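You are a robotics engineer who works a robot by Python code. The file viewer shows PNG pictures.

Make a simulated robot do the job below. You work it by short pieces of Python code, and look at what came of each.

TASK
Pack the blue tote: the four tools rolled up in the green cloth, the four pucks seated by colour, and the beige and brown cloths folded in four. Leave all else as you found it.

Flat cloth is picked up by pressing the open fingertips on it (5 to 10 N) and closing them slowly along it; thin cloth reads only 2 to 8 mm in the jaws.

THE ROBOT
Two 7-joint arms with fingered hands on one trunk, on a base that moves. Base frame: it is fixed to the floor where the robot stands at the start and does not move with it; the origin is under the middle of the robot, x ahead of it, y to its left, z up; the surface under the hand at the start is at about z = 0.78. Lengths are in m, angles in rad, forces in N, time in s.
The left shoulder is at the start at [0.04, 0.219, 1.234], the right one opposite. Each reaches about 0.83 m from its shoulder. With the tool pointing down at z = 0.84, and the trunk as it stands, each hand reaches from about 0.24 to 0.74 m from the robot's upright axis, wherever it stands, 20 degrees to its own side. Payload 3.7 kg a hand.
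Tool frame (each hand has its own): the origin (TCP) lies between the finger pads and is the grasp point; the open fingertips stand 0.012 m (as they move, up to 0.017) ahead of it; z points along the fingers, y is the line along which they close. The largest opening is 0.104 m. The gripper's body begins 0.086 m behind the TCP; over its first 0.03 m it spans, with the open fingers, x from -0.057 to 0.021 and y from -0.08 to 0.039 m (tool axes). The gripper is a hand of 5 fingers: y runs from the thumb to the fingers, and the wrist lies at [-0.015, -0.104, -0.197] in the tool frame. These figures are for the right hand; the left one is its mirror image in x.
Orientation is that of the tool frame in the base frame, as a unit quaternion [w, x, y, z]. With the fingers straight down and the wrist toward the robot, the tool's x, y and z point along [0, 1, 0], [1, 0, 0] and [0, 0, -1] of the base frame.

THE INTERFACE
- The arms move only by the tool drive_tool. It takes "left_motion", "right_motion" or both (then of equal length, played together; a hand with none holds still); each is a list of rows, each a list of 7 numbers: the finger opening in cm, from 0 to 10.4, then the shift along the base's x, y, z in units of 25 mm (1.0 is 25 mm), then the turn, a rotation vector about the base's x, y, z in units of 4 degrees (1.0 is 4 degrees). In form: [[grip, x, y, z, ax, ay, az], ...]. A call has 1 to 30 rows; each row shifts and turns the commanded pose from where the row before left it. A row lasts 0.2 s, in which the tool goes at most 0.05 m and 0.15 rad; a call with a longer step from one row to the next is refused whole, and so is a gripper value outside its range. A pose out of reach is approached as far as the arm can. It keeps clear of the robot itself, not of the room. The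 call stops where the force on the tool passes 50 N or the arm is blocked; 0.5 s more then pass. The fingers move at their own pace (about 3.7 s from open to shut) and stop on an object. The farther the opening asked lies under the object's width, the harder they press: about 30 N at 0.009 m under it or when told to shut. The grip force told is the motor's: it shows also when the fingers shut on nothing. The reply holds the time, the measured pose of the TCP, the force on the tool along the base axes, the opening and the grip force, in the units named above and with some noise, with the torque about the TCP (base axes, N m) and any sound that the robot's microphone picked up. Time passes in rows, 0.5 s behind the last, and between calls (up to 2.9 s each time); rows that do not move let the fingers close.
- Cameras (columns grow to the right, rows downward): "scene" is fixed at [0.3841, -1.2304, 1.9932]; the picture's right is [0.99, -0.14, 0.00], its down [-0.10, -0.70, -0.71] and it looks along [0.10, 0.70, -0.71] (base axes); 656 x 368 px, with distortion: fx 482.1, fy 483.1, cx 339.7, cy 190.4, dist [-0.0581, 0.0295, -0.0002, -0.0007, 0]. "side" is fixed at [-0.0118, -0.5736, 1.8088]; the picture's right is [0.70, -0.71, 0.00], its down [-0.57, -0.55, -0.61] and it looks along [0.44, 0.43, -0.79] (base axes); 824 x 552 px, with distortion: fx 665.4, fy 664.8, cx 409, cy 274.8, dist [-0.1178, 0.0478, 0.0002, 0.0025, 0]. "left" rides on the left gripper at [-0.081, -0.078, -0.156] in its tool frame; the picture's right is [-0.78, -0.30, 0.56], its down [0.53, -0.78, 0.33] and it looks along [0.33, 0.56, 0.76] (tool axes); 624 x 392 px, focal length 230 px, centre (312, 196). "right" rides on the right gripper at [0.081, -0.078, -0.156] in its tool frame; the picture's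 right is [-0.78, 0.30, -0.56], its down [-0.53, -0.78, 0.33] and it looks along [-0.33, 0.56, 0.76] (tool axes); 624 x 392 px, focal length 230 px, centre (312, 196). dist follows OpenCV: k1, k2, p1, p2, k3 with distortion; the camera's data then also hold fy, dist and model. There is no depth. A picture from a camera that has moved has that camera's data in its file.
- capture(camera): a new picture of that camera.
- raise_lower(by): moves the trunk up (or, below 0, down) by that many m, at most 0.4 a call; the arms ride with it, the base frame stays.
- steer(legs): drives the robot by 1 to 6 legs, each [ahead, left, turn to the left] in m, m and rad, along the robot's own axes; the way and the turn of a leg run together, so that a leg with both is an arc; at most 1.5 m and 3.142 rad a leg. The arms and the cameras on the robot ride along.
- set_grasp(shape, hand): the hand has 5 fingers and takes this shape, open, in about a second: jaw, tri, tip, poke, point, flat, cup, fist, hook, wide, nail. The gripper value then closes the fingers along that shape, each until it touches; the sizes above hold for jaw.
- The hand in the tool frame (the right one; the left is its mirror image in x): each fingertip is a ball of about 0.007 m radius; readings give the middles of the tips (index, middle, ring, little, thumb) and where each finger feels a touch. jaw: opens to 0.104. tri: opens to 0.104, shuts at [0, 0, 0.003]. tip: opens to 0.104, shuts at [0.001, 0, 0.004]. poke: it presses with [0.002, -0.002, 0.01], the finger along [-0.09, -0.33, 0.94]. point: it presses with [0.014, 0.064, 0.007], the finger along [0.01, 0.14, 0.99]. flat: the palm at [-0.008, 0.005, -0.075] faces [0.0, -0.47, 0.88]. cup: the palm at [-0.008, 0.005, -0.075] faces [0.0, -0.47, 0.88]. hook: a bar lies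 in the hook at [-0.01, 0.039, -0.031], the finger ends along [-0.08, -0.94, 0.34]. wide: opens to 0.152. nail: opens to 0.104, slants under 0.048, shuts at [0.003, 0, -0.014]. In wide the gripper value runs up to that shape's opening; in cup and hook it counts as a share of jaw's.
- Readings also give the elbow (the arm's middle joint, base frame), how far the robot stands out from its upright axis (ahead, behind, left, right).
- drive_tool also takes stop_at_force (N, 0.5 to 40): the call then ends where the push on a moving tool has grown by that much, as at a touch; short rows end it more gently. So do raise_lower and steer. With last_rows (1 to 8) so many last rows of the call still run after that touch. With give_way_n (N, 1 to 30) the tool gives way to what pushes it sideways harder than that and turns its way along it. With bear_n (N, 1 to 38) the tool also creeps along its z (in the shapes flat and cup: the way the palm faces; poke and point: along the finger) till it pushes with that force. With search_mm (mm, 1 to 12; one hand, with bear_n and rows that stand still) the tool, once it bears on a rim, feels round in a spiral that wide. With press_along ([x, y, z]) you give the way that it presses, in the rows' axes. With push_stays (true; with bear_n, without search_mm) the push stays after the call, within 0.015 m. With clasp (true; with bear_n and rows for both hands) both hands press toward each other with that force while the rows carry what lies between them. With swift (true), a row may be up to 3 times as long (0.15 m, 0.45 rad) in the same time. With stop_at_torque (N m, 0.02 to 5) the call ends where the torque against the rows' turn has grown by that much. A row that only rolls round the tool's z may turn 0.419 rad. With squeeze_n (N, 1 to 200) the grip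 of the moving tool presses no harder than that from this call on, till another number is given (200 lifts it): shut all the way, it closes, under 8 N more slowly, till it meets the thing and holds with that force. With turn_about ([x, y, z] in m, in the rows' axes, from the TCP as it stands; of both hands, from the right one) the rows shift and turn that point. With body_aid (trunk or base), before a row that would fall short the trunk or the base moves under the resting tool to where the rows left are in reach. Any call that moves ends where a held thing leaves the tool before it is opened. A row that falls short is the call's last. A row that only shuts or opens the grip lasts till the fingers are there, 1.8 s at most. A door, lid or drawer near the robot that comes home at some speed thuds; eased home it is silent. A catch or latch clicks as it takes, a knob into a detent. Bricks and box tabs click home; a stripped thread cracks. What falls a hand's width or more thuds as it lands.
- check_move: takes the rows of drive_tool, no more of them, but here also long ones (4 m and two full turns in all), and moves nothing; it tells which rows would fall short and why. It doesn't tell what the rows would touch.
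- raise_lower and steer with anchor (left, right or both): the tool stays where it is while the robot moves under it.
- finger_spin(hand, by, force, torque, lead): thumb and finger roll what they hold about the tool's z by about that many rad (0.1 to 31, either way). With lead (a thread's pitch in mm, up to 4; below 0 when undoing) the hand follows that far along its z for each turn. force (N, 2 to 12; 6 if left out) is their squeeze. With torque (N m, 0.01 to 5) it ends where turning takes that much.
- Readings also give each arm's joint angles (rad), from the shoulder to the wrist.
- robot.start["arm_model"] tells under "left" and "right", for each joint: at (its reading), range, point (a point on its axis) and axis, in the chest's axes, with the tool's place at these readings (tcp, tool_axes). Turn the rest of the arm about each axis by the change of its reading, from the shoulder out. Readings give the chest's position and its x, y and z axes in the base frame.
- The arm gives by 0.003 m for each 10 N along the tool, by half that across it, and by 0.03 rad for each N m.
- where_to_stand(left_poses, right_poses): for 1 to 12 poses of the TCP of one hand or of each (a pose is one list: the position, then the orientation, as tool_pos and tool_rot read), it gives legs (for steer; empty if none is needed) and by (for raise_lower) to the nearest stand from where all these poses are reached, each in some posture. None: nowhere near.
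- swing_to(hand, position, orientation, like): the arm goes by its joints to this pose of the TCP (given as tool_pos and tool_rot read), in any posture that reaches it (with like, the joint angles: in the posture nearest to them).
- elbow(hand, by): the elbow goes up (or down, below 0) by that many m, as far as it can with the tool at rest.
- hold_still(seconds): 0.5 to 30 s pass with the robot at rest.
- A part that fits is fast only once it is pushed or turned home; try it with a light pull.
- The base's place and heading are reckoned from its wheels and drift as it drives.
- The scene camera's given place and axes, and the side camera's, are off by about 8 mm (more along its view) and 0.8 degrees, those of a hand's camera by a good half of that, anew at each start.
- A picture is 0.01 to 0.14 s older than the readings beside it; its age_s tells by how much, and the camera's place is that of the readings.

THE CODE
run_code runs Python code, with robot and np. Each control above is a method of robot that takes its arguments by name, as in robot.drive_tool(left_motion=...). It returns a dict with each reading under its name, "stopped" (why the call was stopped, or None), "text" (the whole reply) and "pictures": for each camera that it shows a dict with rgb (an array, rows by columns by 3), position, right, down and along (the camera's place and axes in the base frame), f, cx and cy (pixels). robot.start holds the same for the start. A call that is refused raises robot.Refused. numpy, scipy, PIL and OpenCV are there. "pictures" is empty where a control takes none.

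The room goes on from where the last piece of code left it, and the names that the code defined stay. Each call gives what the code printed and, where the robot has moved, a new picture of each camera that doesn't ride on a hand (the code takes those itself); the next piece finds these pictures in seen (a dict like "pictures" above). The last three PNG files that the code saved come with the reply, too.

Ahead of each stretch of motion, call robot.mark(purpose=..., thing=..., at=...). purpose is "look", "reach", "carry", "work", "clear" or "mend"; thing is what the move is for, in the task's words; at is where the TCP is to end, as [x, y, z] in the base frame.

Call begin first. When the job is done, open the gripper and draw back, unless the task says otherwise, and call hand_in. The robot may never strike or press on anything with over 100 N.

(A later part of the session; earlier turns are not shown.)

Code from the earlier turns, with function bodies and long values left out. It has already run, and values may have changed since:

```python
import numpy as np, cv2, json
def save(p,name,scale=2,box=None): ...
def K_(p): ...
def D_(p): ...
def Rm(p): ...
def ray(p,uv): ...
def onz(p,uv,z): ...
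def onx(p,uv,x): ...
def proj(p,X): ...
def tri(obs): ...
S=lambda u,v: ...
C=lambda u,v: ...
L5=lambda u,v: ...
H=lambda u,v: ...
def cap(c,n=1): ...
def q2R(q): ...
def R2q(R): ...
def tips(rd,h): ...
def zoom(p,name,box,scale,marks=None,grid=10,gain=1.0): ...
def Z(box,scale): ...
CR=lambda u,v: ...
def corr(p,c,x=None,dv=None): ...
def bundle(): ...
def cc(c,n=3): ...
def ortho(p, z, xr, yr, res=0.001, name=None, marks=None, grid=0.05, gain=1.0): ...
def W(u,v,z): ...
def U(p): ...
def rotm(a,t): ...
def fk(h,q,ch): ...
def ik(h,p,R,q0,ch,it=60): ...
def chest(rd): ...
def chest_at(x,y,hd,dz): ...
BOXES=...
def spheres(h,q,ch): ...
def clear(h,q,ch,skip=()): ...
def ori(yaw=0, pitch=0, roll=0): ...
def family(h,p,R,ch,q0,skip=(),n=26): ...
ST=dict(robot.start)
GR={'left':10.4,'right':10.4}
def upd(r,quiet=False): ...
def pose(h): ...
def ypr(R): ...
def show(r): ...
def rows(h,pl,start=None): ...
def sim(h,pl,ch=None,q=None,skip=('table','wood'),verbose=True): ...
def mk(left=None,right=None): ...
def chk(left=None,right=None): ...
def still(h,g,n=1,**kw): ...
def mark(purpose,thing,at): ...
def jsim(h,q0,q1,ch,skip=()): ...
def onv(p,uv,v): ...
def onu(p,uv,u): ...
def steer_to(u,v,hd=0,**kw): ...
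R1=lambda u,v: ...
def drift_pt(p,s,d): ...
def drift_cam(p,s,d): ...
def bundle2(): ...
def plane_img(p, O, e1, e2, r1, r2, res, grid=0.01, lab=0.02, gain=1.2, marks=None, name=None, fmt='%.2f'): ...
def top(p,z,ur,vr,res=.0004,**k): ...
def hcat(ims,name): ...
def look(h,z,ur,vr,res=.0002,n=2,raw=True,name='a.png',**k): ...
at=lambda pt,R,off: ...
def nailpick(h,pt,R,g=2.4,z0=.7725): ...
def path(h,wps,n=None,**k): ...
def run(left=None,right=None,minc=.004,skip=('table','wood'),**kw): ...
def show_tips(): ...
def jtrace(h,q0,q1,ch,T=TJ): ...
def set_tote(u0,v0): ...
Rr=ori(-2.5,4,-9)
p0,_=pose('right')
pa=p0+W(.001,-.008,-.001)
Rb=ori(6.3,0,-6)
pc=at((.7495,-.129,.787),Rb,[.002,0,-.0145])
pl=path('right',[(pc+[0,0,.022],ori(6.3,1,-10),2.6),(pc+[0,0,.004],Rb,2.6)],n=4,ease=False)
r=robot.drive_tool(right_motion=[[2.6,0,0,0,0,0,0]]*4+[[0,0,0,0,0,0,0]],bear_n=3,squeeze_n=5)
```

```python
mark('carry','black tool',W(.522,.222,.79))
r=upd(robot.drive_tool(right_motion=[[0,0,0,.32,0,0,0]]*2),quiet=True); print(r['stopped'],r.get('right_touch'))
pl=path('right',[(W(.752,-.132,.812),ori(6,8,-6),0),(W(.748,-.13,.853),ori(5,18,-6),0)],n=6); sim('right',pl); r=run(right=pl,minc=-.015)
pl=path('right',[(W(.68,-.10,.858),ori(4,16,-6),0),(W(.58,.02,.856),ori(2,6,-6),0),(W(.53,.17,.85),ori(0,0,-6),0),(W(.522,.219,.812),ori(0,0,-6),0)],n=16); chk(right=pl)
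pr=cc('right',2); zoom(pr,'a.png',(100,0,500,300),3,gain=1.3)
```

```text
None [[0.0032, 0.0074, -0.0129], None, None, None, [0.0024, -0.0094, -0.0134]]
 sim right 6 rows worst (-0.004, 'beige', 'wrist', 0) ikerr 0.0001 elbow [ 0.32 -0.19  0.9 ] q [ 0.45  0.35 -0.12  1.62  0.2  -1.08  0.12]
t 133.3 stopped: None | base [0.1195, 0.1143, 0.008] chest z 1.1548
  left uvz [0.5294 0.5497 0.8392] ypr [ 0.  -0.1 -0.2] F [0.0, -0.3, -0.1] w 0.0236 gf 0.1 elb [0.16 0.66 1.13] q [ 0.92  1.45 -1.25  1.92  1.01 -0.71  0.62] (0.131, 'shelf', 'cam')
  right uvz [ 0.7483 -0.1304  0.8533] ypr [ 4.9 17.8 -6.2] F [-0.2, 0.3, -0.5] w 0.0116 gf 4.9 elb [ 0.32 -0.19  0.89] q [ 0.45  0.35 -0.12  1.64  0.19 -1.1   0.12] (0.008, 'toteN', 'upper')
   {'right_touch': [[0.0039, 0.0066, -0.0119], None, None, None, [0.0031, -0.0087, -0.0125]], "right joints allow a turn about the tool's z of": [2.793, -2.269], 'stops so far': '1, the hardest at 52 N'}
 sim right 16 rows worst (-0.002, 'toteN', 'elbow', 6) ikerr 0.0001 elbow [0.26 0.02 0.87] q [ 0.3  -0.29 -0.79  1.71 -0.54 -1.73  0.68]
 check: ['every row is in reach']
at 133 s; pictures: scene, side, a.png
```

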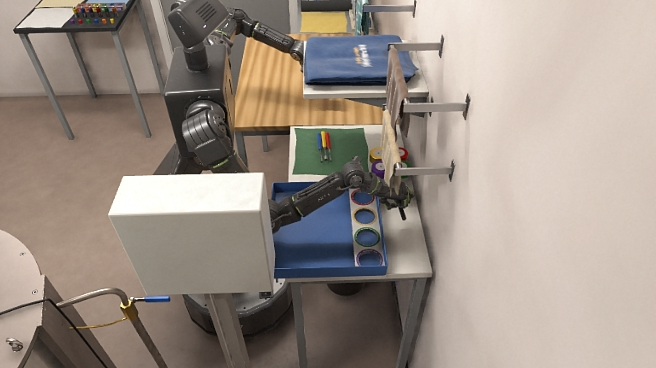

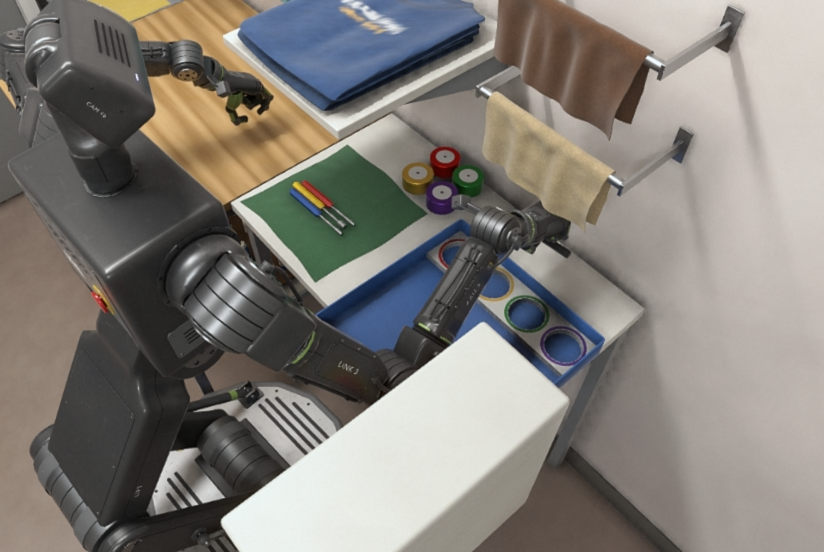

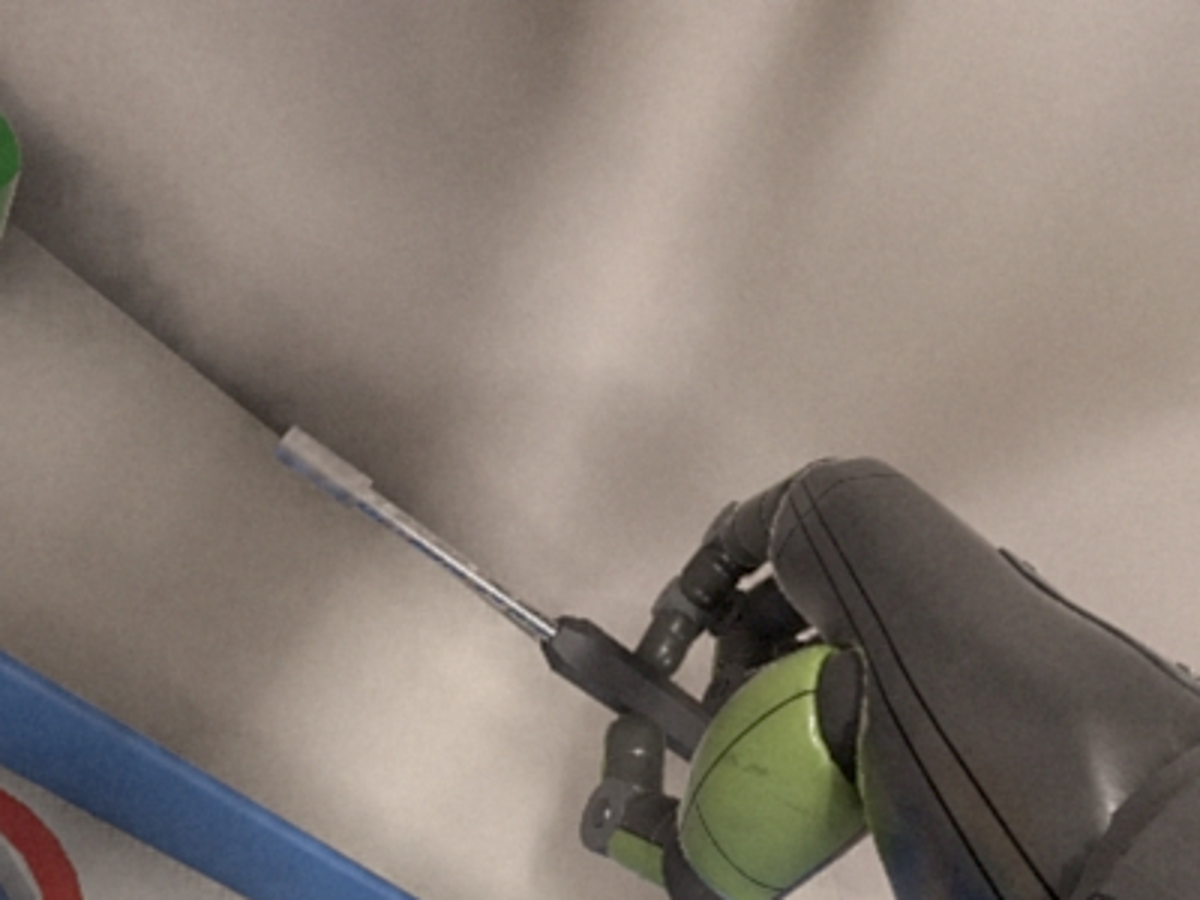

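```python
r=upd(robot.raise_lower(by=.05,anchor='right'))
pl=path('right',[(W(.68,-.10,.86),ori(4,16,-6),0),(W(.58,.02,.86),ori(2,6,-6),0),(W(.53,.17,.85),ori(0,0,-6),0),(W(.522,.219,.812),ori(0,0,-6),0)],n=16); chk(right=pl)
r=run(right=pl,minc=.012)
pr=cc('right',3)
hcat([top(pr,.7895,(.44,.60),(.13,.40),.0003,marks=list(tips(ST,'right'))),zoom(pr,None,(100,60,468,360),1.8,gain=1.3)],'a.png')
```

```text
t 134.8 stopped: None | base [0.1195, 0.1143, 0.008] chest z 1.2052
  left uvz [0.529  0.5496 0.8889] ypr [ 0.  -0.1 -0.2] F [0.4, 0.0, -0.2] w 0.0236 gf 0.1 elb [0.16 0.66 1.18] q [ 0.92  1.45 -1.26  1.92  1.   -0.71  0.62] (0.088, 'shelf', 'cam')
  right uvz [ 0.7483 -0.1302  0.8519] ypr [ 5.  17.7 -6.2] F [-0.2, 0.2, -0.3] w 0.0116 gf 4.9 elb [ 0.31 -0.19  0.94] q [ 0.39  0.33 -0.13  1.54  0.16 -0.95  0.12] (0.016, 'beige', 'hand')
   {'right_touch': [[0.0042, 0.0067, -0.0127], None, None, None, [0.0024, -0.0094, -0.0124]], 'stops so far': '1, the hardest at 52 N'}
 sim right 16 rows worst (0.018, 'beige', 'hand', 0) ikerr 0.0001 elbow [0.23 0.02 0.92] q [ 0.18 -0.32 -0.72  1.62 -0.63 -1.54  0.67]
 check: ['every row is in reach']
t 138.4 stopped: None | base [0.1195, 0.1143, 0.008] chest z 1.205
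  left uvz [0.5292 0.5495 0.8894] ypr [ 0.   0.  -0.2] F [0.2, 0.1, 0.0] w 0.0236 gf 0.1 elb [0.16 0.66 1.18] q [ 0.92  1.45 -1.26  1.92  1.   -0.72  0.63] (0.088, 'shelf', 'cam')
  right uvz [0.5222 0.2192 0.8123] ypr [ 0.3  0.4 -5.8] F [0.0, 0.2, -0.3] w 0.0114 gf 4.6 elb [ 0.33 -0.05  0.94] q [ 0.53 -0.05 -1.12  1.63 -0.18 -1.73  1.1 ] (0.049, 'toteN', 'upper')
   {'right_touch': [[0.0049, 0.0067, -0.0142], None, None, None, [0.0038, -0.0083, -0.0133]], "right joints allow a turn about the tool's z of": [0.349, -2.967], 'stops so far': '1, the hardest at 52 N'}
at 138 s; pictures: scene, side, a.png
```

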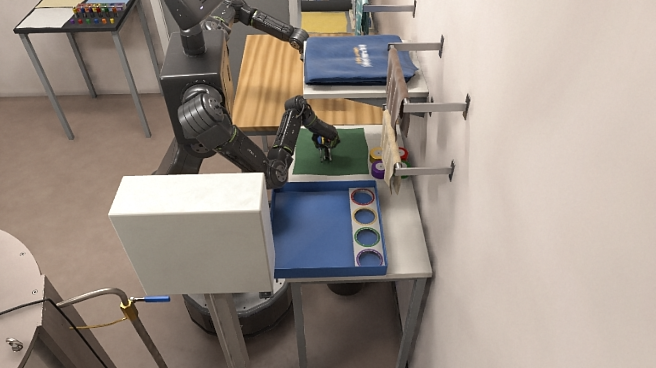

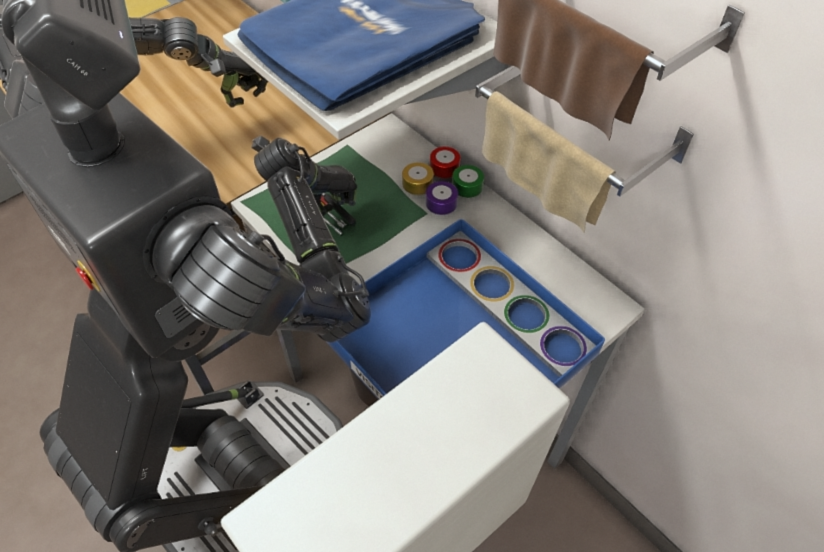

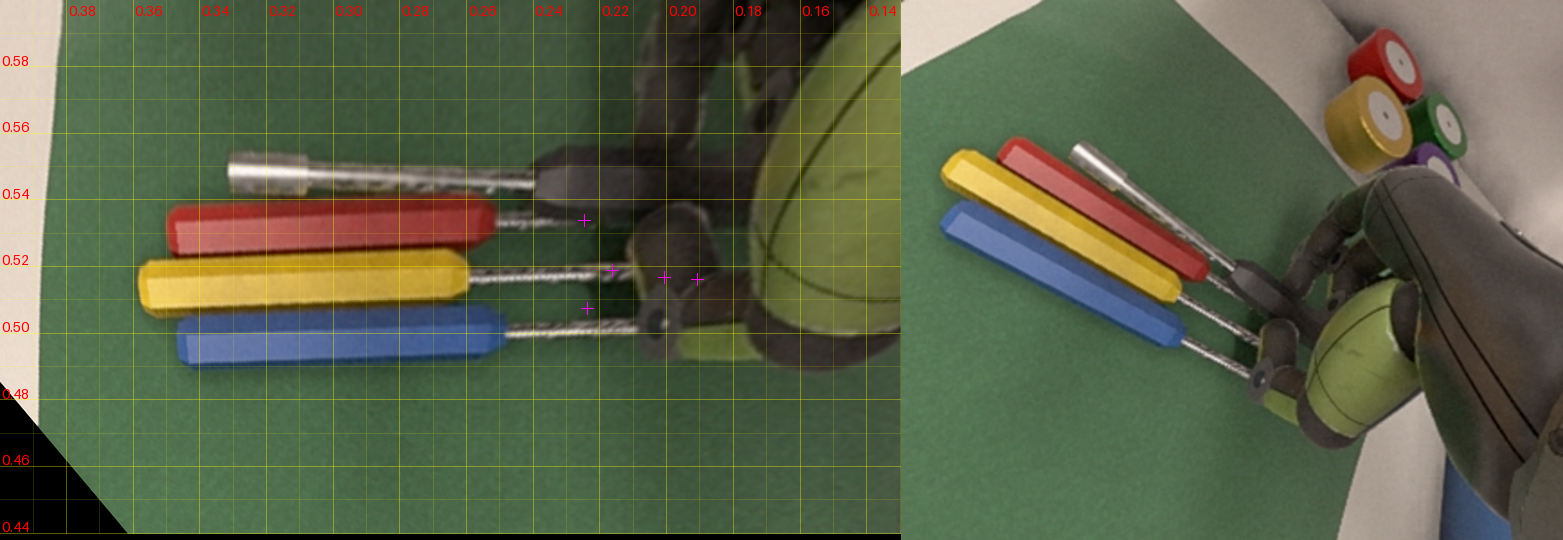

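```python
Rb=ori(2.6,0,-4)
pl=path('right',[(W(.524,.218,.7875),Rb,0)],n=4,ease=False); r=run(right=pl,stop_at_force=1.5,quiet=True); print(r['stopped'],U(pose('right')[0]))
mark('clear','black tool',W(.52,.2,.83))
r=still('right',2.6,1)
p0,_=pose('right'); pl=path('right',[(p0+W(0,0,.025),Rb,2.6),(W(.49,.15,.845),ori(0,0,0),2.6)],n=6); r=run(right=pl)
pr=cc('right',3)
hcat([top(pr,.7815,(.37,.72),(.08,.43),.0004),zoom(pr,None,(0,0,468,392),2.2,gain=1.3)],'a.png')
```

```text
None [0.5239 0.2176 0.788 ]
t 141.2 stopped: None | base [0.1195, 0.1143, 0.008] chest z 1.2048
  left uvz [0.5292 0.5496 0.8893] ypr [ 0.   0.  -0.2] F [0.5, -0.1, 0.1] w 0.0236 gf 0.1 elb [0.16 0.66 1.18] q [ 0.92  1.45 -1.26  1.92  1.   -0.72  0.62] (0.088, 'shelf', 'cam')
  right uvz [0.5235 0.2176 0.788 ] ypr [ 2.3  0.1 -4.2] F [-0.4, 0.1, 0.2] w 0.0262 gf 0.1 elb [ 0.34 -0.07  0.94] q [ 0.55  0.   -1.18  1.6  -0.12 -1.63  1.16] (0.05, 'toteN', 'upper')
   {'left_mean force': [0.4, -0.04, 0.0], 'right_mean force': [-0.45, 0.16, 0.13], "right joints allow a turn about the tool's z of": [0.349, -2.967], 'stops so far': '1, the hardest at 52 N'}
t 142.7 stopped: None | base [0.1195, 0.1143, 0.008] chest z 1.2051
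  left uvz [0.5289 0.5494 0.8896] ypr [ 0.   0.  -0.2] F [0.6, 0.1, -0.1] w 0.0236 gf 0.1 elb [0.16 0.66 1.18] q [ 0.92  1.45 -1.26  1.92  1.   -0.71  0.62] (0.088, 'shelf', 'cam')
  right uvz [0.49   0.1509 0.8452] ypr [ 0.1 -0.1  0.2] F [-0.4, 0.1, 0.1] w 0.0262 gf 0.1 elb [ 0.32 -0.13  0.93] q [ 0.48  0.2  -1.09  2.04 -0.08 -1.81  1.15] (0.043, 'toteN', 'upper')
   {"right joints allow a turn about the tool's z of": [0.349, -4.538], 'stops so far': '1, the hardest at 52 N'}
at 143 s; pictures: scene, side, a.png
```

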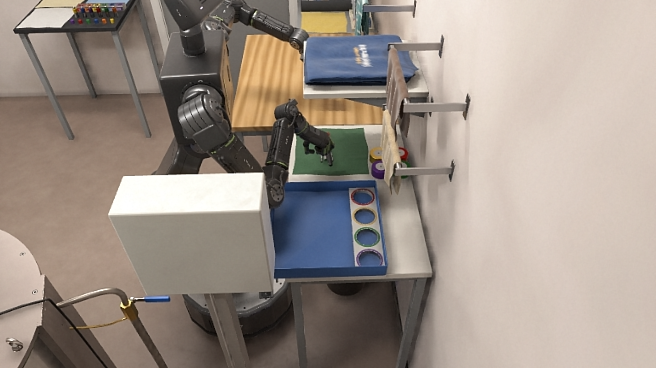

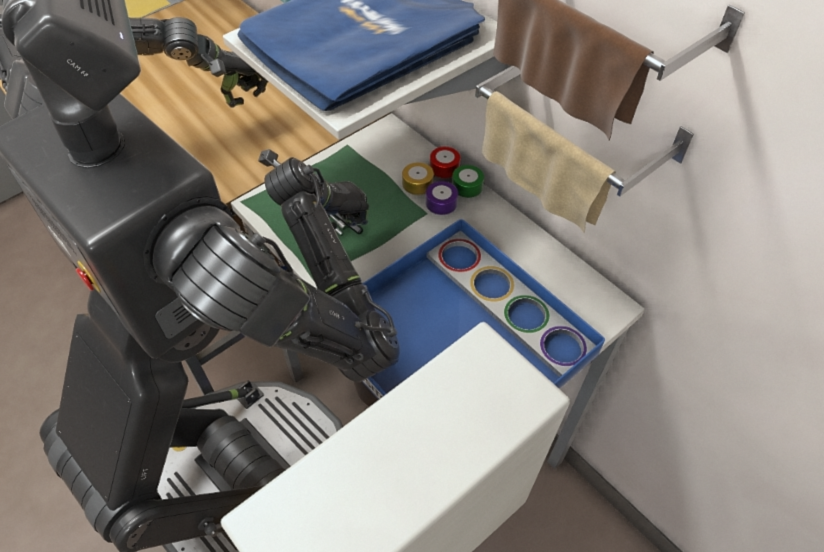

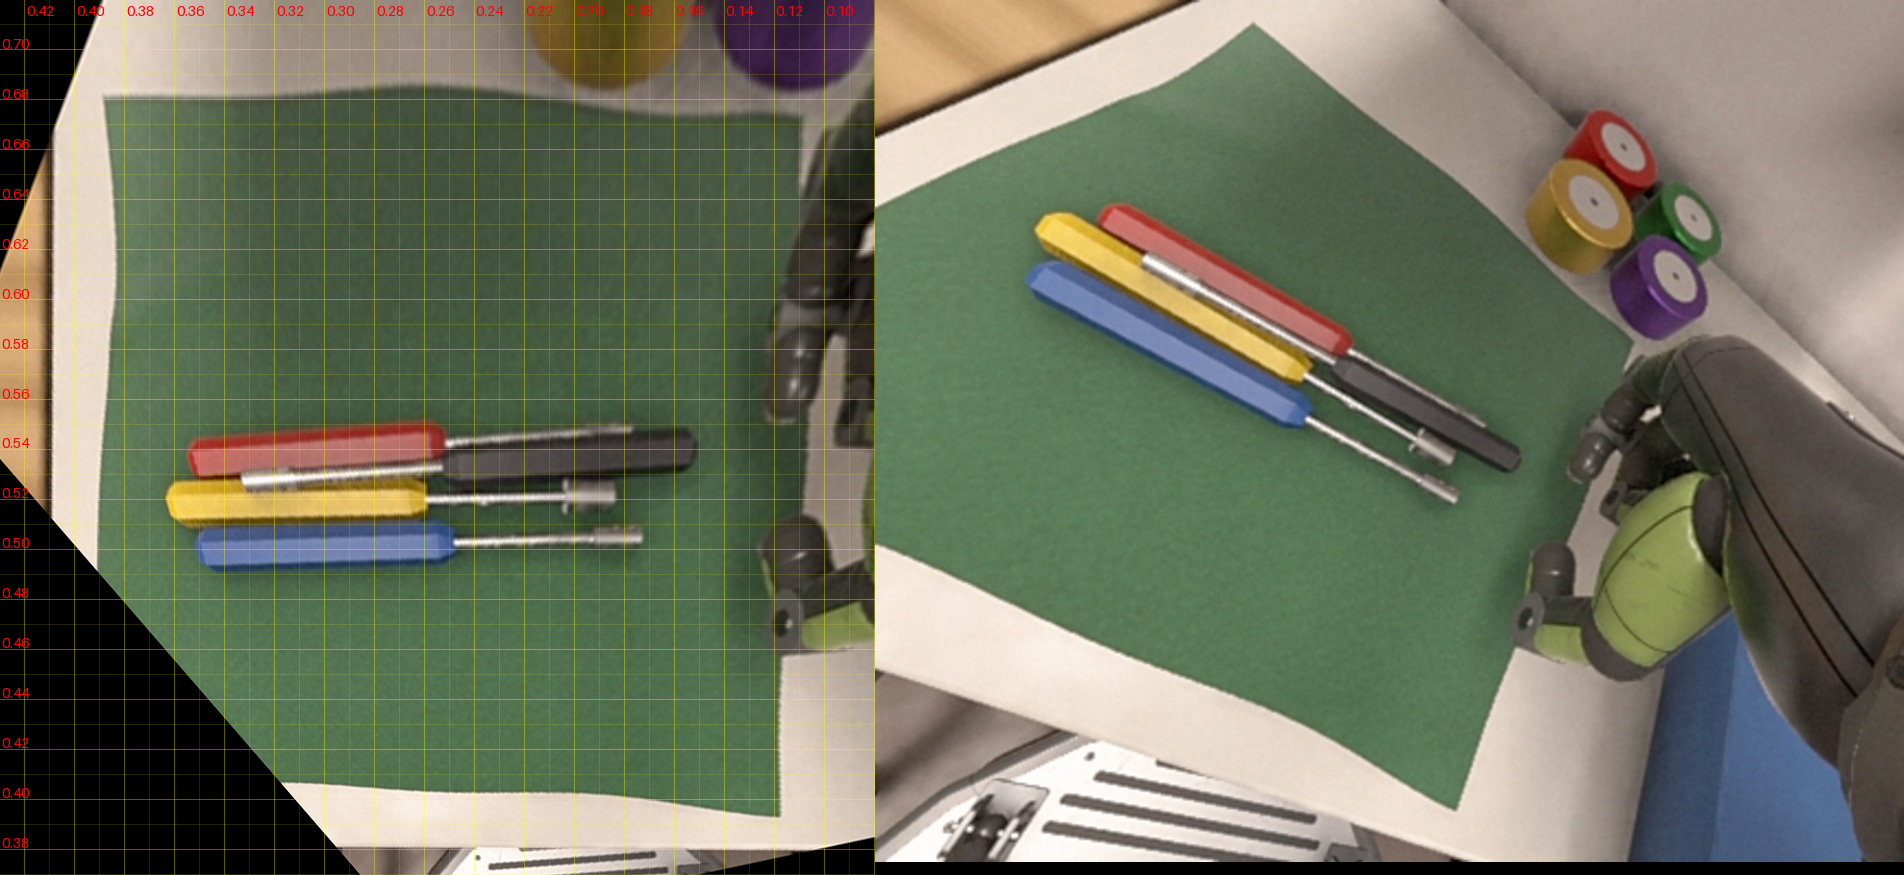

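```python
RL_=ori(-8,-1); RR2=ori(8,-1)
aL=W(.418,.364,.806); aR=W(.417,.149,.809)
mark('reach','green cloth (near edge)',aR)
r=upd(robot.set_grasp(shape='jaw',hand='left'),quiet=True); r=upd(robot.set_grasp(shape='jaw',hand='right'),quiet=True); GR.update(left=10.4,right=10.4)
plL=path('left',[(W(.46,.44,.85),ori(-5,0),3.0),(aL,RL_,3.0)],n=13); plR=path('right',[(W(.44,.149,.835),ori(5,0),3.0),(aR,RR2,3.0)],n=13)
chk(plL,plR)
```

```text
sim left 13 rows worst (0.084, 'shelf', 'cam', 1) ikerr 0.0001 elbow [0.19 0.64 1.1 ] q [ 0.62  1.2  -1.41  2.33  0.19 -1.01  1.26]
 sim right 13 rows worst (0.039, 'toteN', 'upper', 4) ikerr 0.0001 elbow [ 0.28 -0.16  0.92] q [ 0.35  0.29 -1.24  2.14 -0.16 -1.74  1.17]
 check: ['every row is in reach']
at 145 s; pictures: scene, side
```

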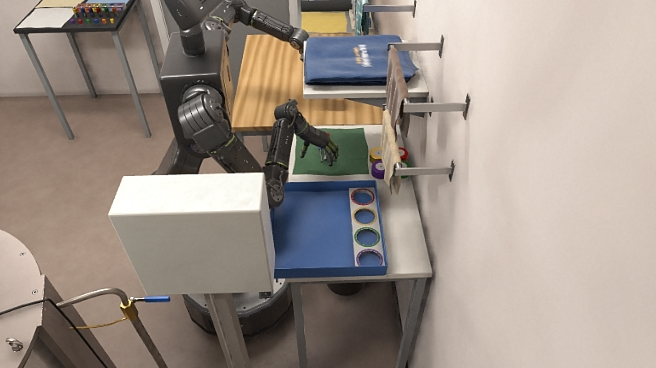

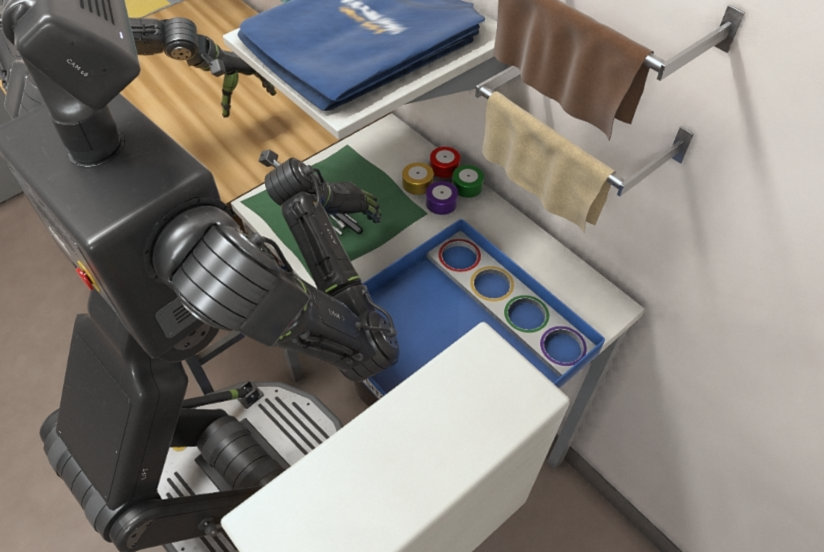

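```python
import inspect
from PIL import Image
ps=cc('scene',2); pd=cc('side',2)
Image.fromarray(np.asarray(ps['rgb']).astype(np.uint8)).resize((1312,736)).save('s1.png')
Image.fromarray(np.asarray(pd['rgb']).astype(np.uint8)).resize((1236,828)).save('s2.png')
print(U(pose('left')[0]),U(pose('right')[0]))
print(ST.keys())
```

```text
<lambda> (pt, R, off)
[0.5291 0.5496 0.8893] [0.4904 0.151  0.8445]
dict_keys(['stopped', 'text', 't', 'left_tool_pos', 'left_tool_rot', 'left_ft_force', 'left_moment', 'left_grip_width', 'left_finger_force', 'left_shape', 'left_fingertips', 'left_joint angles', 'left_elbow', 'right_tool_pos', 'right_tool_rot', 'right_ft_force', 'right_moment', 'right_grip_width', 'right_finger_force', 'right_shape', 'right_fingertips', 'right_joint angles', 'right_elbow', 'trunk travel left (down, up)', 'robot x, y, heading', 'stands out', 'chest position', 'chest axes', 'pictures', 'arm_model', "left joints allow a turn about the tool's z of", 'left_touch', 'stopped in row 7 (left hand)', 'left_mean force', 'right_mean force', 'stopped in row 4 (left hand)', 'stopped in row 5 (left hand)', "right joints allow a turn about the tool's z of", 'right_touch', 'stopped in row 3 (right hand)', 'stops so far', 'stopped in row 12 (right hand)', 'stopped in row 1 (right hand)', 'stopped in row 5 (right hand)'])
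at 147 s; pictures: s1.png, s2.png
```

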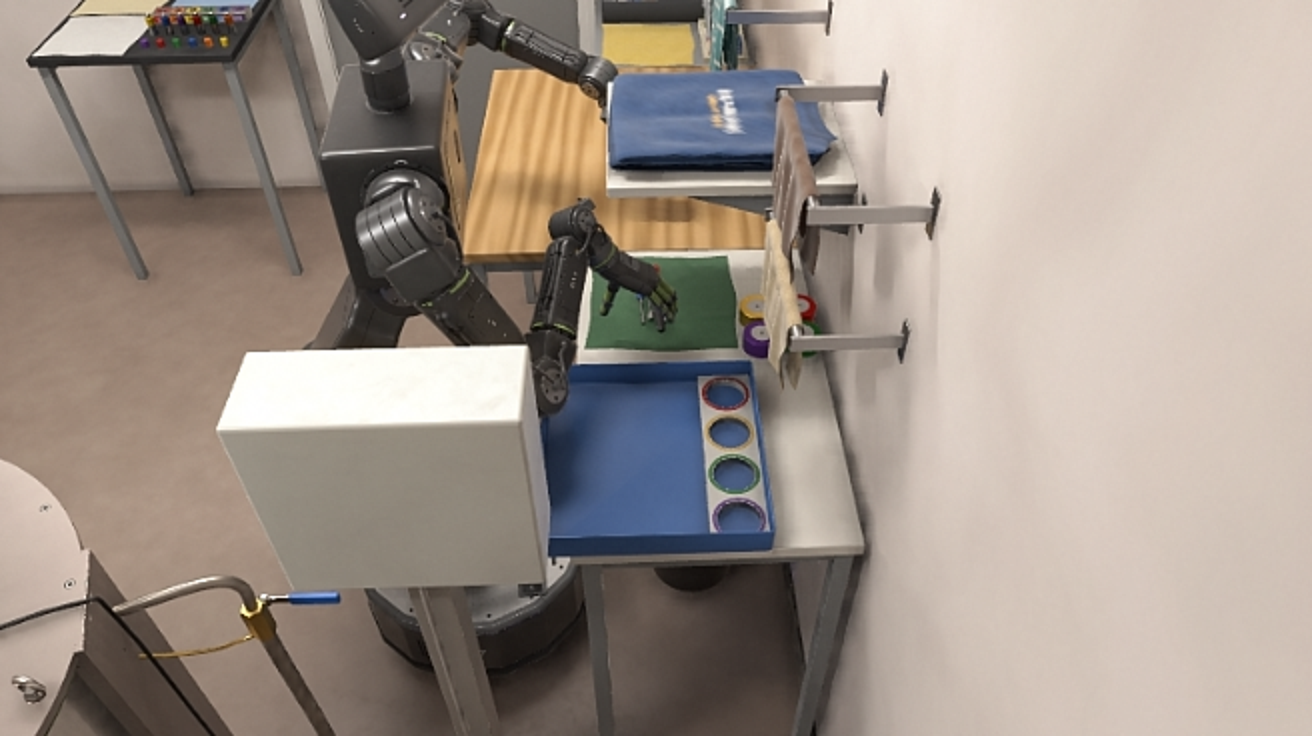

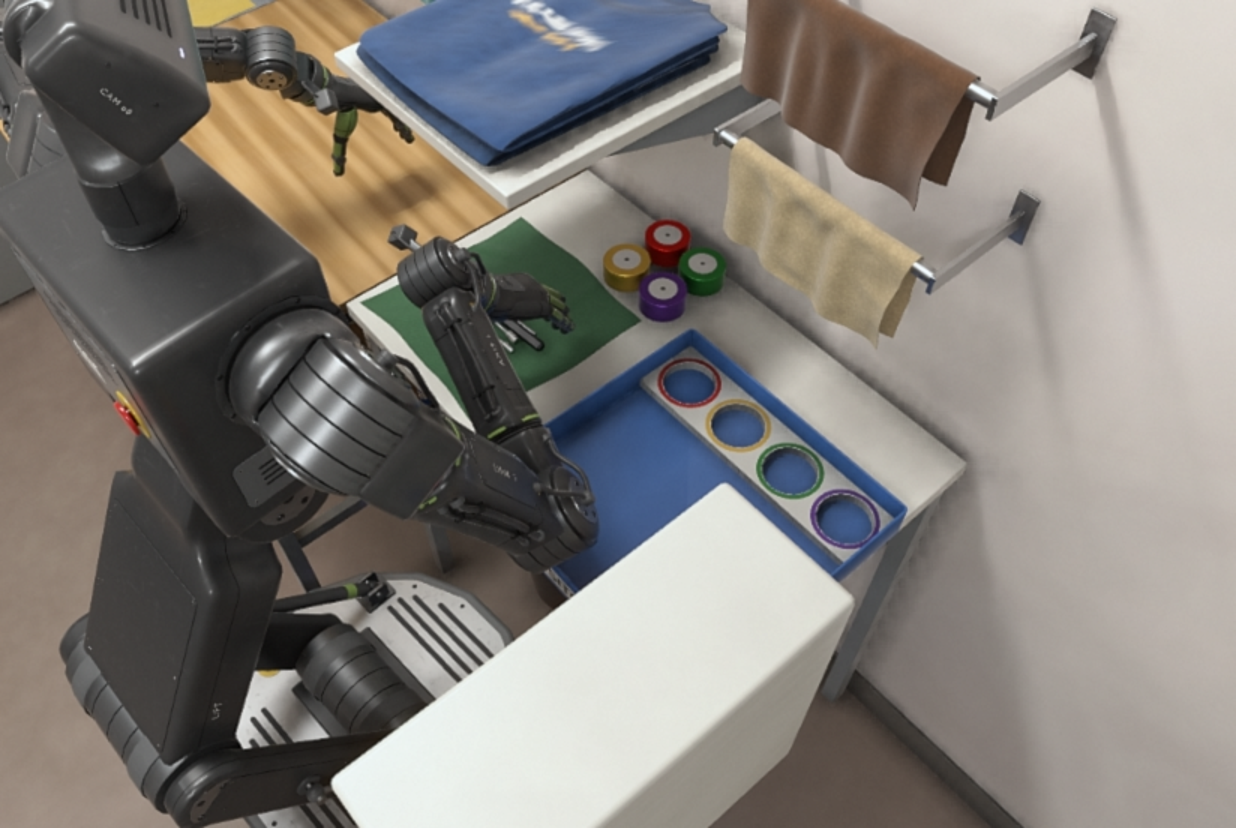

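```python
for a,b in zip(plL,plR):
    print(np.round(U(a[0]),3),np.round(ypr(a[1]),0),round(a[2],1),'|',np.round(U(b[0]),3),np.round(ypr(b[1]),0),round(b[2],1))
print(chk(plL,plR))
print(GR, ST['left_shape'], ST['right_shape'])
print(BOXES)
```

```text
[0.527 0.546 0.888] [-0.  0. -0.] 3.0 | [0.489 0.151 0.844] [ 0. -0.  0.] 3.0
[0.52  0.535 0.886] [-1.  0. -0.] 3.0 | [0.483 0.151 0.844] [ 1. -0.  0.] 3.0
[0.508 0.518 0.881] [-1.  0. -0.] 3.0 | [0.475 0.15  0.844] [ 1. -0.  0.] 3.0
[0.497 0.5   0.875] [-2.  0. -0.] 3.0 | [0.466 0.15  0.842] [ 2. -0.  0.] 3.0
[0.485 0.482 0.868] [-3.  0. -0.] 3.0 | [0.458 0.15  0.841] [ 3. -0.  0.] 3.0
[0.474 0.464 0.86 ] [-4.  0. -0.] 3.0 | [0.45  0.149 0.839] [ 4. -0.  0.] 3.0
[0.464 0.446 0.853] [-5.  0. -0.] 3.0 | [0.443 0.149 0.836] [ 5. -0.  0.] 3.0
[0.453 0.428 0.845] [-5. -0.  0.] 3.0 | [0.437 0.149 0.833] [ 5. -0. -0.] 3.0
[0.443 0.411 0.835] [-6. -0.  0.] 3.0 | [0.431 0.149 0.829] [ 6. -0. -0.] 3.0
[0.434 0.393 0.825] [-7. -1.  0.] 3.0 | [0.425 0.149 0.822] [ 7. -1. -0.] 3.0
[0.425 0.377 0.815] [-8. -1.  0.] 3.0 | [0.421 0.149 0.815] [ 8. -1. -0.] 3.0
[0.42  0.367 0.808] [-8. -1.  0.] 3.0 | [0.418 0.149 0.811] [ 8. -1. -0.] 3.0
[0.418 0.364 0.806] [-8. -1.  0.] 3.0 | [0.417 0.149 0.809] [ 8. -1.  0.] 3.0
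 sim left 13 rows worst (0.084, 'shelf', 'cam', 1) ikerr 0.0001 elbow [0.19 0.64 1.1 ] q [ 0.62  1.2  -1.41  2.33  0.19 -1.01  1.26]
 sim right 13 rows worst (0.039, 'toteN', 'upper', 4) ikerr 0.0001 elbow [ 0.28 -0.16  0.92] q [ 0.35  0.29 -1.24  2.14 -0.16 -1.74  1.17]
 check: ['every row is in reach']
None
{'left': 10.4, 'right': 10.4} jaw jaw
{'shelf': ((0.447, 0.072, 1.142), (0.83, 0.405, 1.225)), 'brk1': ((0.62, 0.09, 1.1), (0.83, 0.115, 1.142)), 'brk1b': ((0.72, 0.09, 1.04), (0.83, 0.115, 1.142)), 'brk2': ((0.62, 0.36, 1.1), (0.83, 0.39, 1.142)), 'brk2b': ((0.72, 0.36, 1.04), (0.83, 0.39, 1.142)), 'wbox': ((0.015, -0.447, 0.872), (0.354, -0.323, 1.197)), 'wall': ((0.828, -2, 0), (1, 2, 2)), 'table': ((0.379, -0.333, 0.755), (0.828, 0.413, 0.778)), 'wood': ((0.136, 0.415, 0.745), (0.75, 1.22, 0.778)), 'rail1': ((0.677, -0.27, 1.128), (0.697, 0.025, 1.152)), 'rail2': ((0.677, -0.27, 1.328), (0.697, 0.025, 1.352)), 'beige': ((0.674, -0.245, 1.018), (0.715, 0, 1.15)), 'brown': ((0.668, -0.245, 1.205), (0.715, 0, 1.35)), 'rb1': ((0.68, -0.272, 1.126), (0.83, -0.262, 1.154)), 'rb2': ((0.68, 0.017, 1.126), (0.83, 0.027, 1.154)), 'rb3': ((0.68, -0.272, 1.326), (0.83, -0.262, 1.354)), 'rb4': ((0.68, 0.017, 1.326), (0.83, 0.027, 1.354)), 'switch': ((np.float64(0.24708018797200695), -0.33, np.float64(0.8763860650670618)), (np.float64(0.32708018797200694), -0.285, np.float64(0.9763860650670619))), 'toteN': ((0.329, -0.33599999999999997, 0.778), (0.335, 0.032, 0.829)), 'toteL': ((0.329, 0.025999999999999995, 0.778), (0.685, 0.032, 0.829)), 'toteF': ((0.679, -0.33599999999999997, 0.778), (0.685, 0.032, 0.829)), 'toteR': ((0.329, -0.33599999999999997, 0.778), (0.685, -0.32999999999999996, 0.829))}
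at 149 s; pictures: scene, side
```

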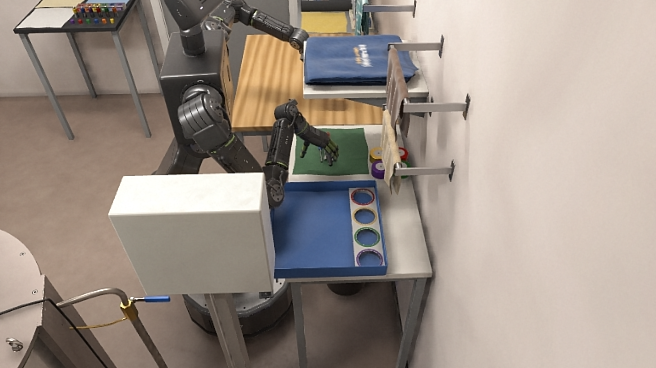

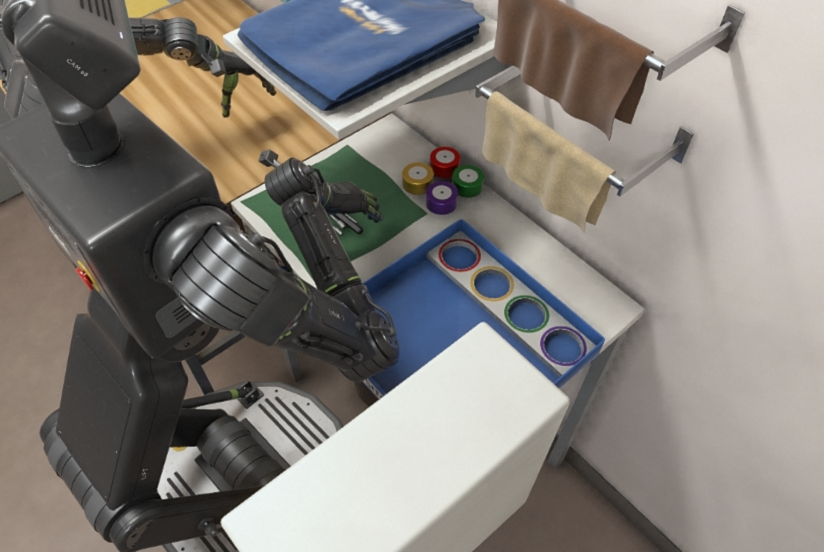

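```python
mark('reach','green cloth (near edge)',aR)
r=run(plL,plR)
print(tips(ST,'left'));print(tips(ST,'right'))
pl_=cc('left',2); pr_=cc('right',2)
a=top(pl_,0.778,(0.36,0.62),(0.25,0.45),0.0004,name='a.png')
b=top(pr_,0.781,(0.36,0.62),(0.07,0.27),0.0004,name='b.png')
Image.fromarray(np.hstack([np.asarray(pl_['rgb']),np.asarray(pr_['rgb'])]).astype(np.uint8)).resize((1872,588)).save('c.png')
```

```text
t 153.3 stopped: None | base [0.1195, 0.1143, 0.008] chest z 1.2048
  left uvz [0.4183 0.365  0.8074] ypr [-7.9 -1.2 -0. ] F [0.2, 0.0, -0.1] w 0.0314 gf 0.1 elb [0.19 0.64 1.1 ] q [ 0.59  1.22 -1.37  2.34  0.2  -1.01  1.24] (0.126, 'shelf', 'wrist')
  right uvz [0.4163 0.1482 0.81  ] ypr [ 8.  -0.9 -0.4] F [-0.8, -0.2, 0.3] w 0.0296 gf 0.1 elb [ 0.29 -0.16  0.92] q [ 0.36  0.28 -1.25  2.14 -0.16 -1.76  1.17] (0.04, 'toteN', 'upper')
   {"left joints allow a turn about the tool's z of": [0.698, -1.047], "right joints allow a turn about the tool's z of": [0.698, -4.712], 'stops so far': '1, the hardest at 52 N'}
[[0.4645 0.3219 0.8025]
 [0.4689 0.3386 0.8032]
 [0.4723 0.354  0.8071]
 [0.4782 0.37   0.8184]
 [0.4225 0.338  0.8049]]
[[0.4481 0.1232 0.806 ]
 [0.4485 0.1066 0.8052]
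 [0.4506 0.0907 0.8092]
 [0.4539 0.076  0.8212]
 [0.403  0.1156 0.8073]]
at 153 s; pictures: scene, side, a.png, b.png, c.png
```

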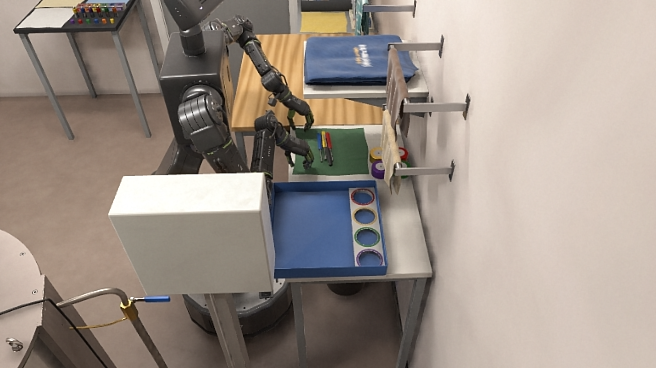

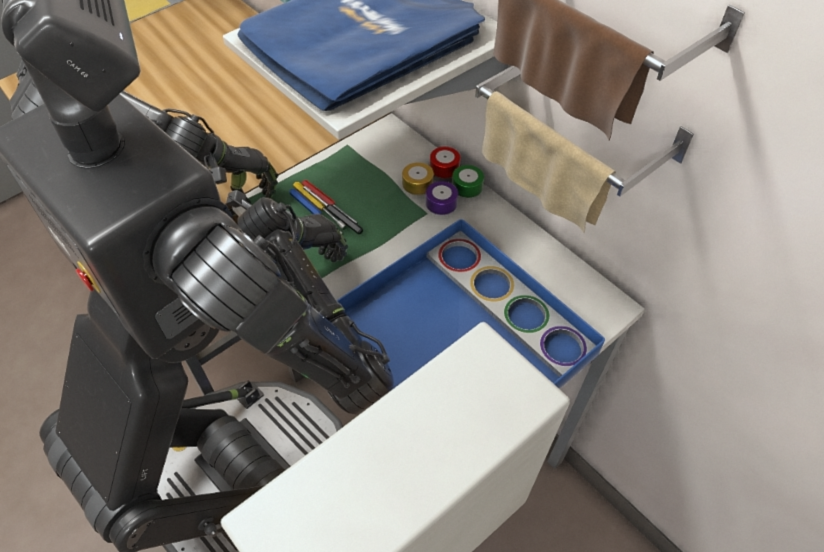

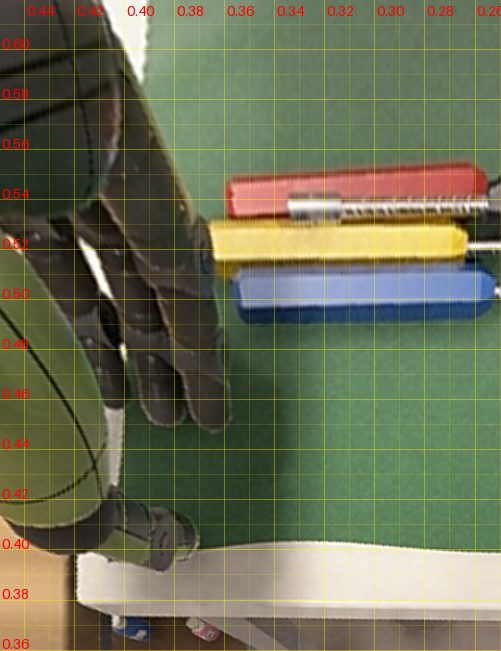

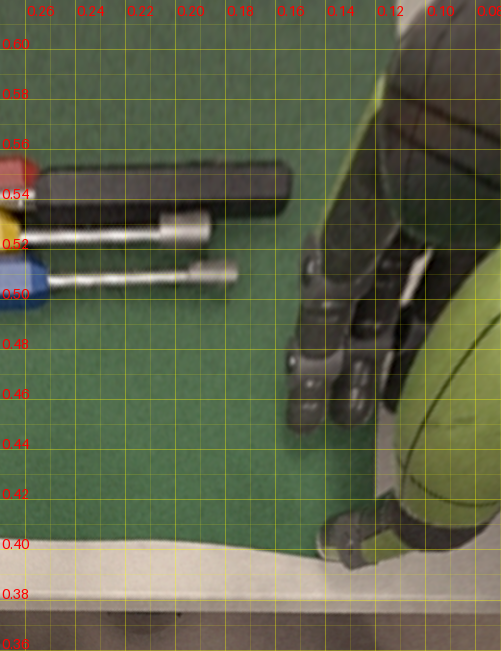

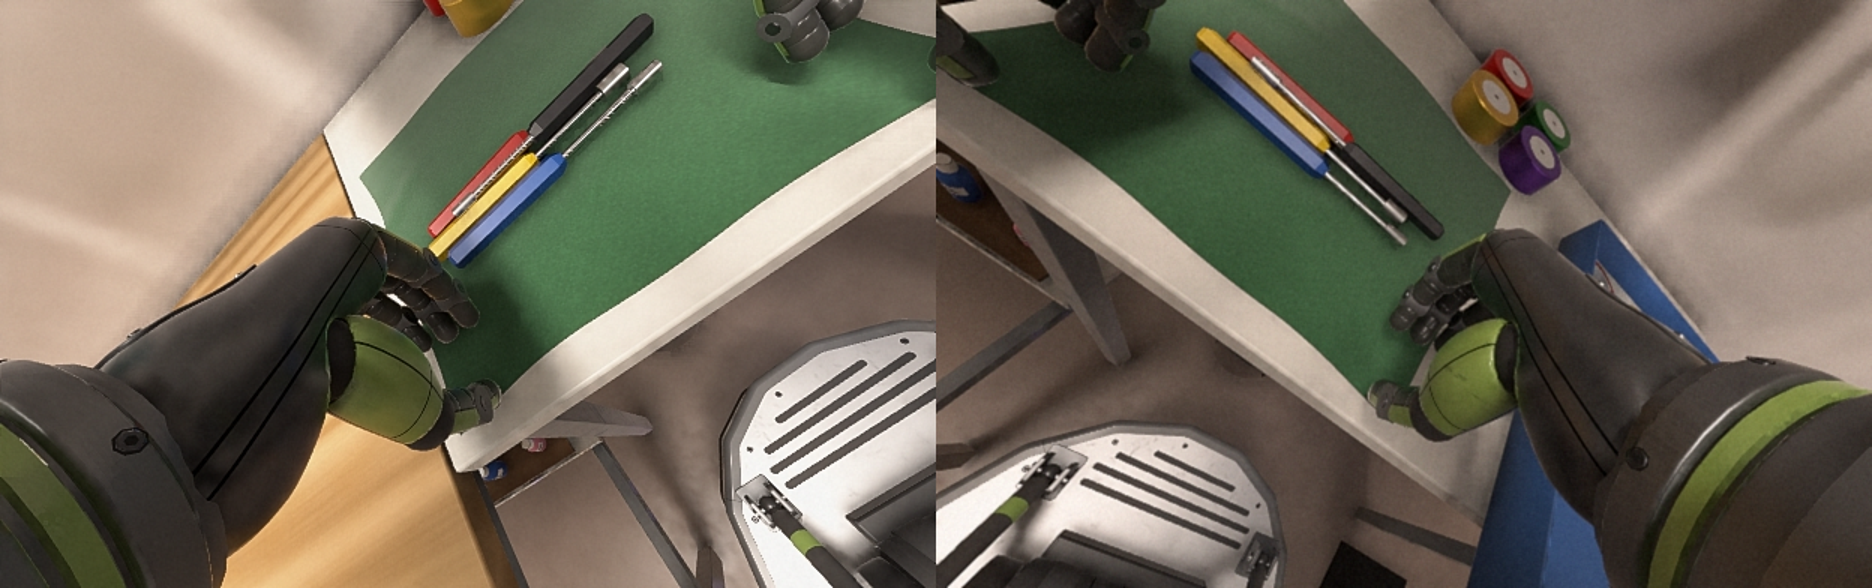

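```python
mark('reach','green cloth (near edge)',W(.425,.149,.792))
gL=W(.426,.365,.7905); gR=W(.425,.149,.7935)
r=run(path('left',[(gL,RL_,3.0)],n=3),path('right',[(gR,RR2,3.0)],n=3))
mark('work','green cloth (pinch the near edge)',W(.44,.149,.791))
du=W(1,0,0)-W(0,0,0)
def rowsf(gs,steps):
    return [[g]+list(np.array(s)/0.025)+[0,0,0] for g,s in zip(gs,steps)]
gs=[3.0]*4+[2.6,2.2,1.8,1.4,1.0,0.5,0,0,0,0]
st=[np.zeros(3)]*4+[du*0.002]*7+[np.zeros(3)]*3
rw=rowsf(gs,st)
r=robot.drive_tool(left_motion=rw,right_motion=rw,bear_n=7,squeeze_n=200)
upd(r); GR['left']=GR['right']=0
print(r['text'])
pl_=cc('left',2); pr_=cc('right',2)
Image.fromarray(np.hstack([np.asarray(pl_['rgb']),np.asarray(pr_['rgb'])]).astype(np.uint8)).resize((1872,588)).save('c.png')
```

```text
t 154.2 stopped: None | base [0.1195, 0.1143, 0.008] chest z 1.2051
  left uvz [0.4262 0.3641 0.7908] ypr [-7.9 -0.8 -0.2] F [0.3, 0.0, 0.5] w 0.0314 gf 0.2 elb [0.19 0.63 1.09] q [ 0.61  1.18 -1.42  2.27  0.16 -0.97  1.26] (0.135, 'shelf', 'wrist')
  right uvz [0.4249 0.1489 0.7937] ypr [ 8.1 -1.4  0.3] F [-0.4, 0.1, 1.7] w 0.0296 gf 0.1 elb [ 0.28 -0.16  0.92] q [ 0.35  0.3  -1.23  2.09 -0.15 -1.68  1.18] (0.041, 'toteN', 'upper')
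   {"left joints allow a turn about the tool's z of": [0.698, -1.222], "right joints allow a turn about the tool's z of": [0.698, -4.712], 'stops so far': '1, the hardest at 52 N'}
t 156.2 stopped: stopped in row 7 (left hand): the held thing left the tool; the commanded pose is now the measured one | base [0.1195, 0.1143, 0.008] chest z 1.205
  left uvz [0.4295 0.3643 0.7882] ypr [-8.  -0.5 -0.3] F [-0.3, -0.4, 3.1] w 0.0132 gf 25.4 elb [0.19 0.63 1.09] q [ 0.6   1.18 -1.41  2.26  0.16 -0.96  1.26] (0.136, 'shelf', 'wrist')
  right uvz [0.4285 0.1491 0.7918] ypr [ 8.  -1.1  0.2] F [-0.3, 0.2, 0.0] w 0.0144 gf 22.5 elb [ 0.28 -0.16  0.92] q [ 0.35  0.3  -1.23  2.08 -0.15 -1.67  1.17] (0.041, 'toteN', 'upper')
   {"left joints allow a turn about the tool's z of": [0.698, -1.222], "right joints allow a turn about the tool's z of": [0.698, -4.712], 'stops so far': '1, the hardest at 52 N', 'stopped in row 7 (left hand)': 'the held thing left the tool; the commanded pose is now the measured one'}
t: 156.2
left_tool_pos: [0.4556, 0.3311, 0.7882]
left_tool_rot: [-0.002, 0.779, 0.627, -0.005]
left_ft_force: [-0.3, -0.4, 3.1]
left_moment: [-0.01, -0.03, -0.01]
left_grip_width: 0.0132
left_finger_force: 25.4
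left_shape: jaw
left_fingertips: [[-0.0051, 0.009, 0.0013], [0.0117, 0.0106, 0.0013], [0.0266, 0.0124, 0.0004], [0.0433, 0.0143, -0.0124], [-0.0007, 0.0019, -0.0023]]
left_joint angles: [0.604, 1.175, -1.414, 2.257, 0.161, -0.96, 1.262]
left_elbow: [0.2401, 0.6149, 1.092]
right_tool_pos: [0.4385, 0.1165, 0.7918]
right_tool_rot: [-0.008, 0.684, 0.73, -0.006]
right_ft_force: [-0.3, 0.2, 0.0]
right_moment: [-0.01, -0.04, -0.01]
right_grip_width: 0.0144
right_finger_force: 22.5
right_shape: jaw
right_fingertips: [[0.0061, 0.0101, 0.0023], [-0.0109, 0.0092, 0.0007], [-0.0266, 0.0119, 0.0018], [-0.0432, 0.0144, -0.0121], [0.0008, 0.0034, -0.0036]]
right_joint angles: [0.351, 0.297, -1.23, 2.079, -0.152, -1.669, 1.171]
right_elbow: [0.271, -0.1829, 0.9181]
left joints allow a turn about the tool's z of: [0.698, -1.222]
right joints allow a turn about the tool's z of: [0.698, -4.712]
trunk travel left (down, up): [-0.442, 0.029]
robot x, y, heading: [0.1195, 0.1143, 0.008]
stands out: [0.39, 0.31, 0.57, 0.36]
chest position: [0.1193, 0.1122, 1.205]
chest axes: [[1.0, 0.0012, -0.0005], [-0.0012, 1.0, -0.0012], [0.0005, 0.0012, 1.0]]
stops so far: 1, the hardest at 52 N
stopped in row 7 (left hand): the held thing left the tool; the commanded pose is now the measured one
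at 157 s; pictures: scene, side, c.png
```

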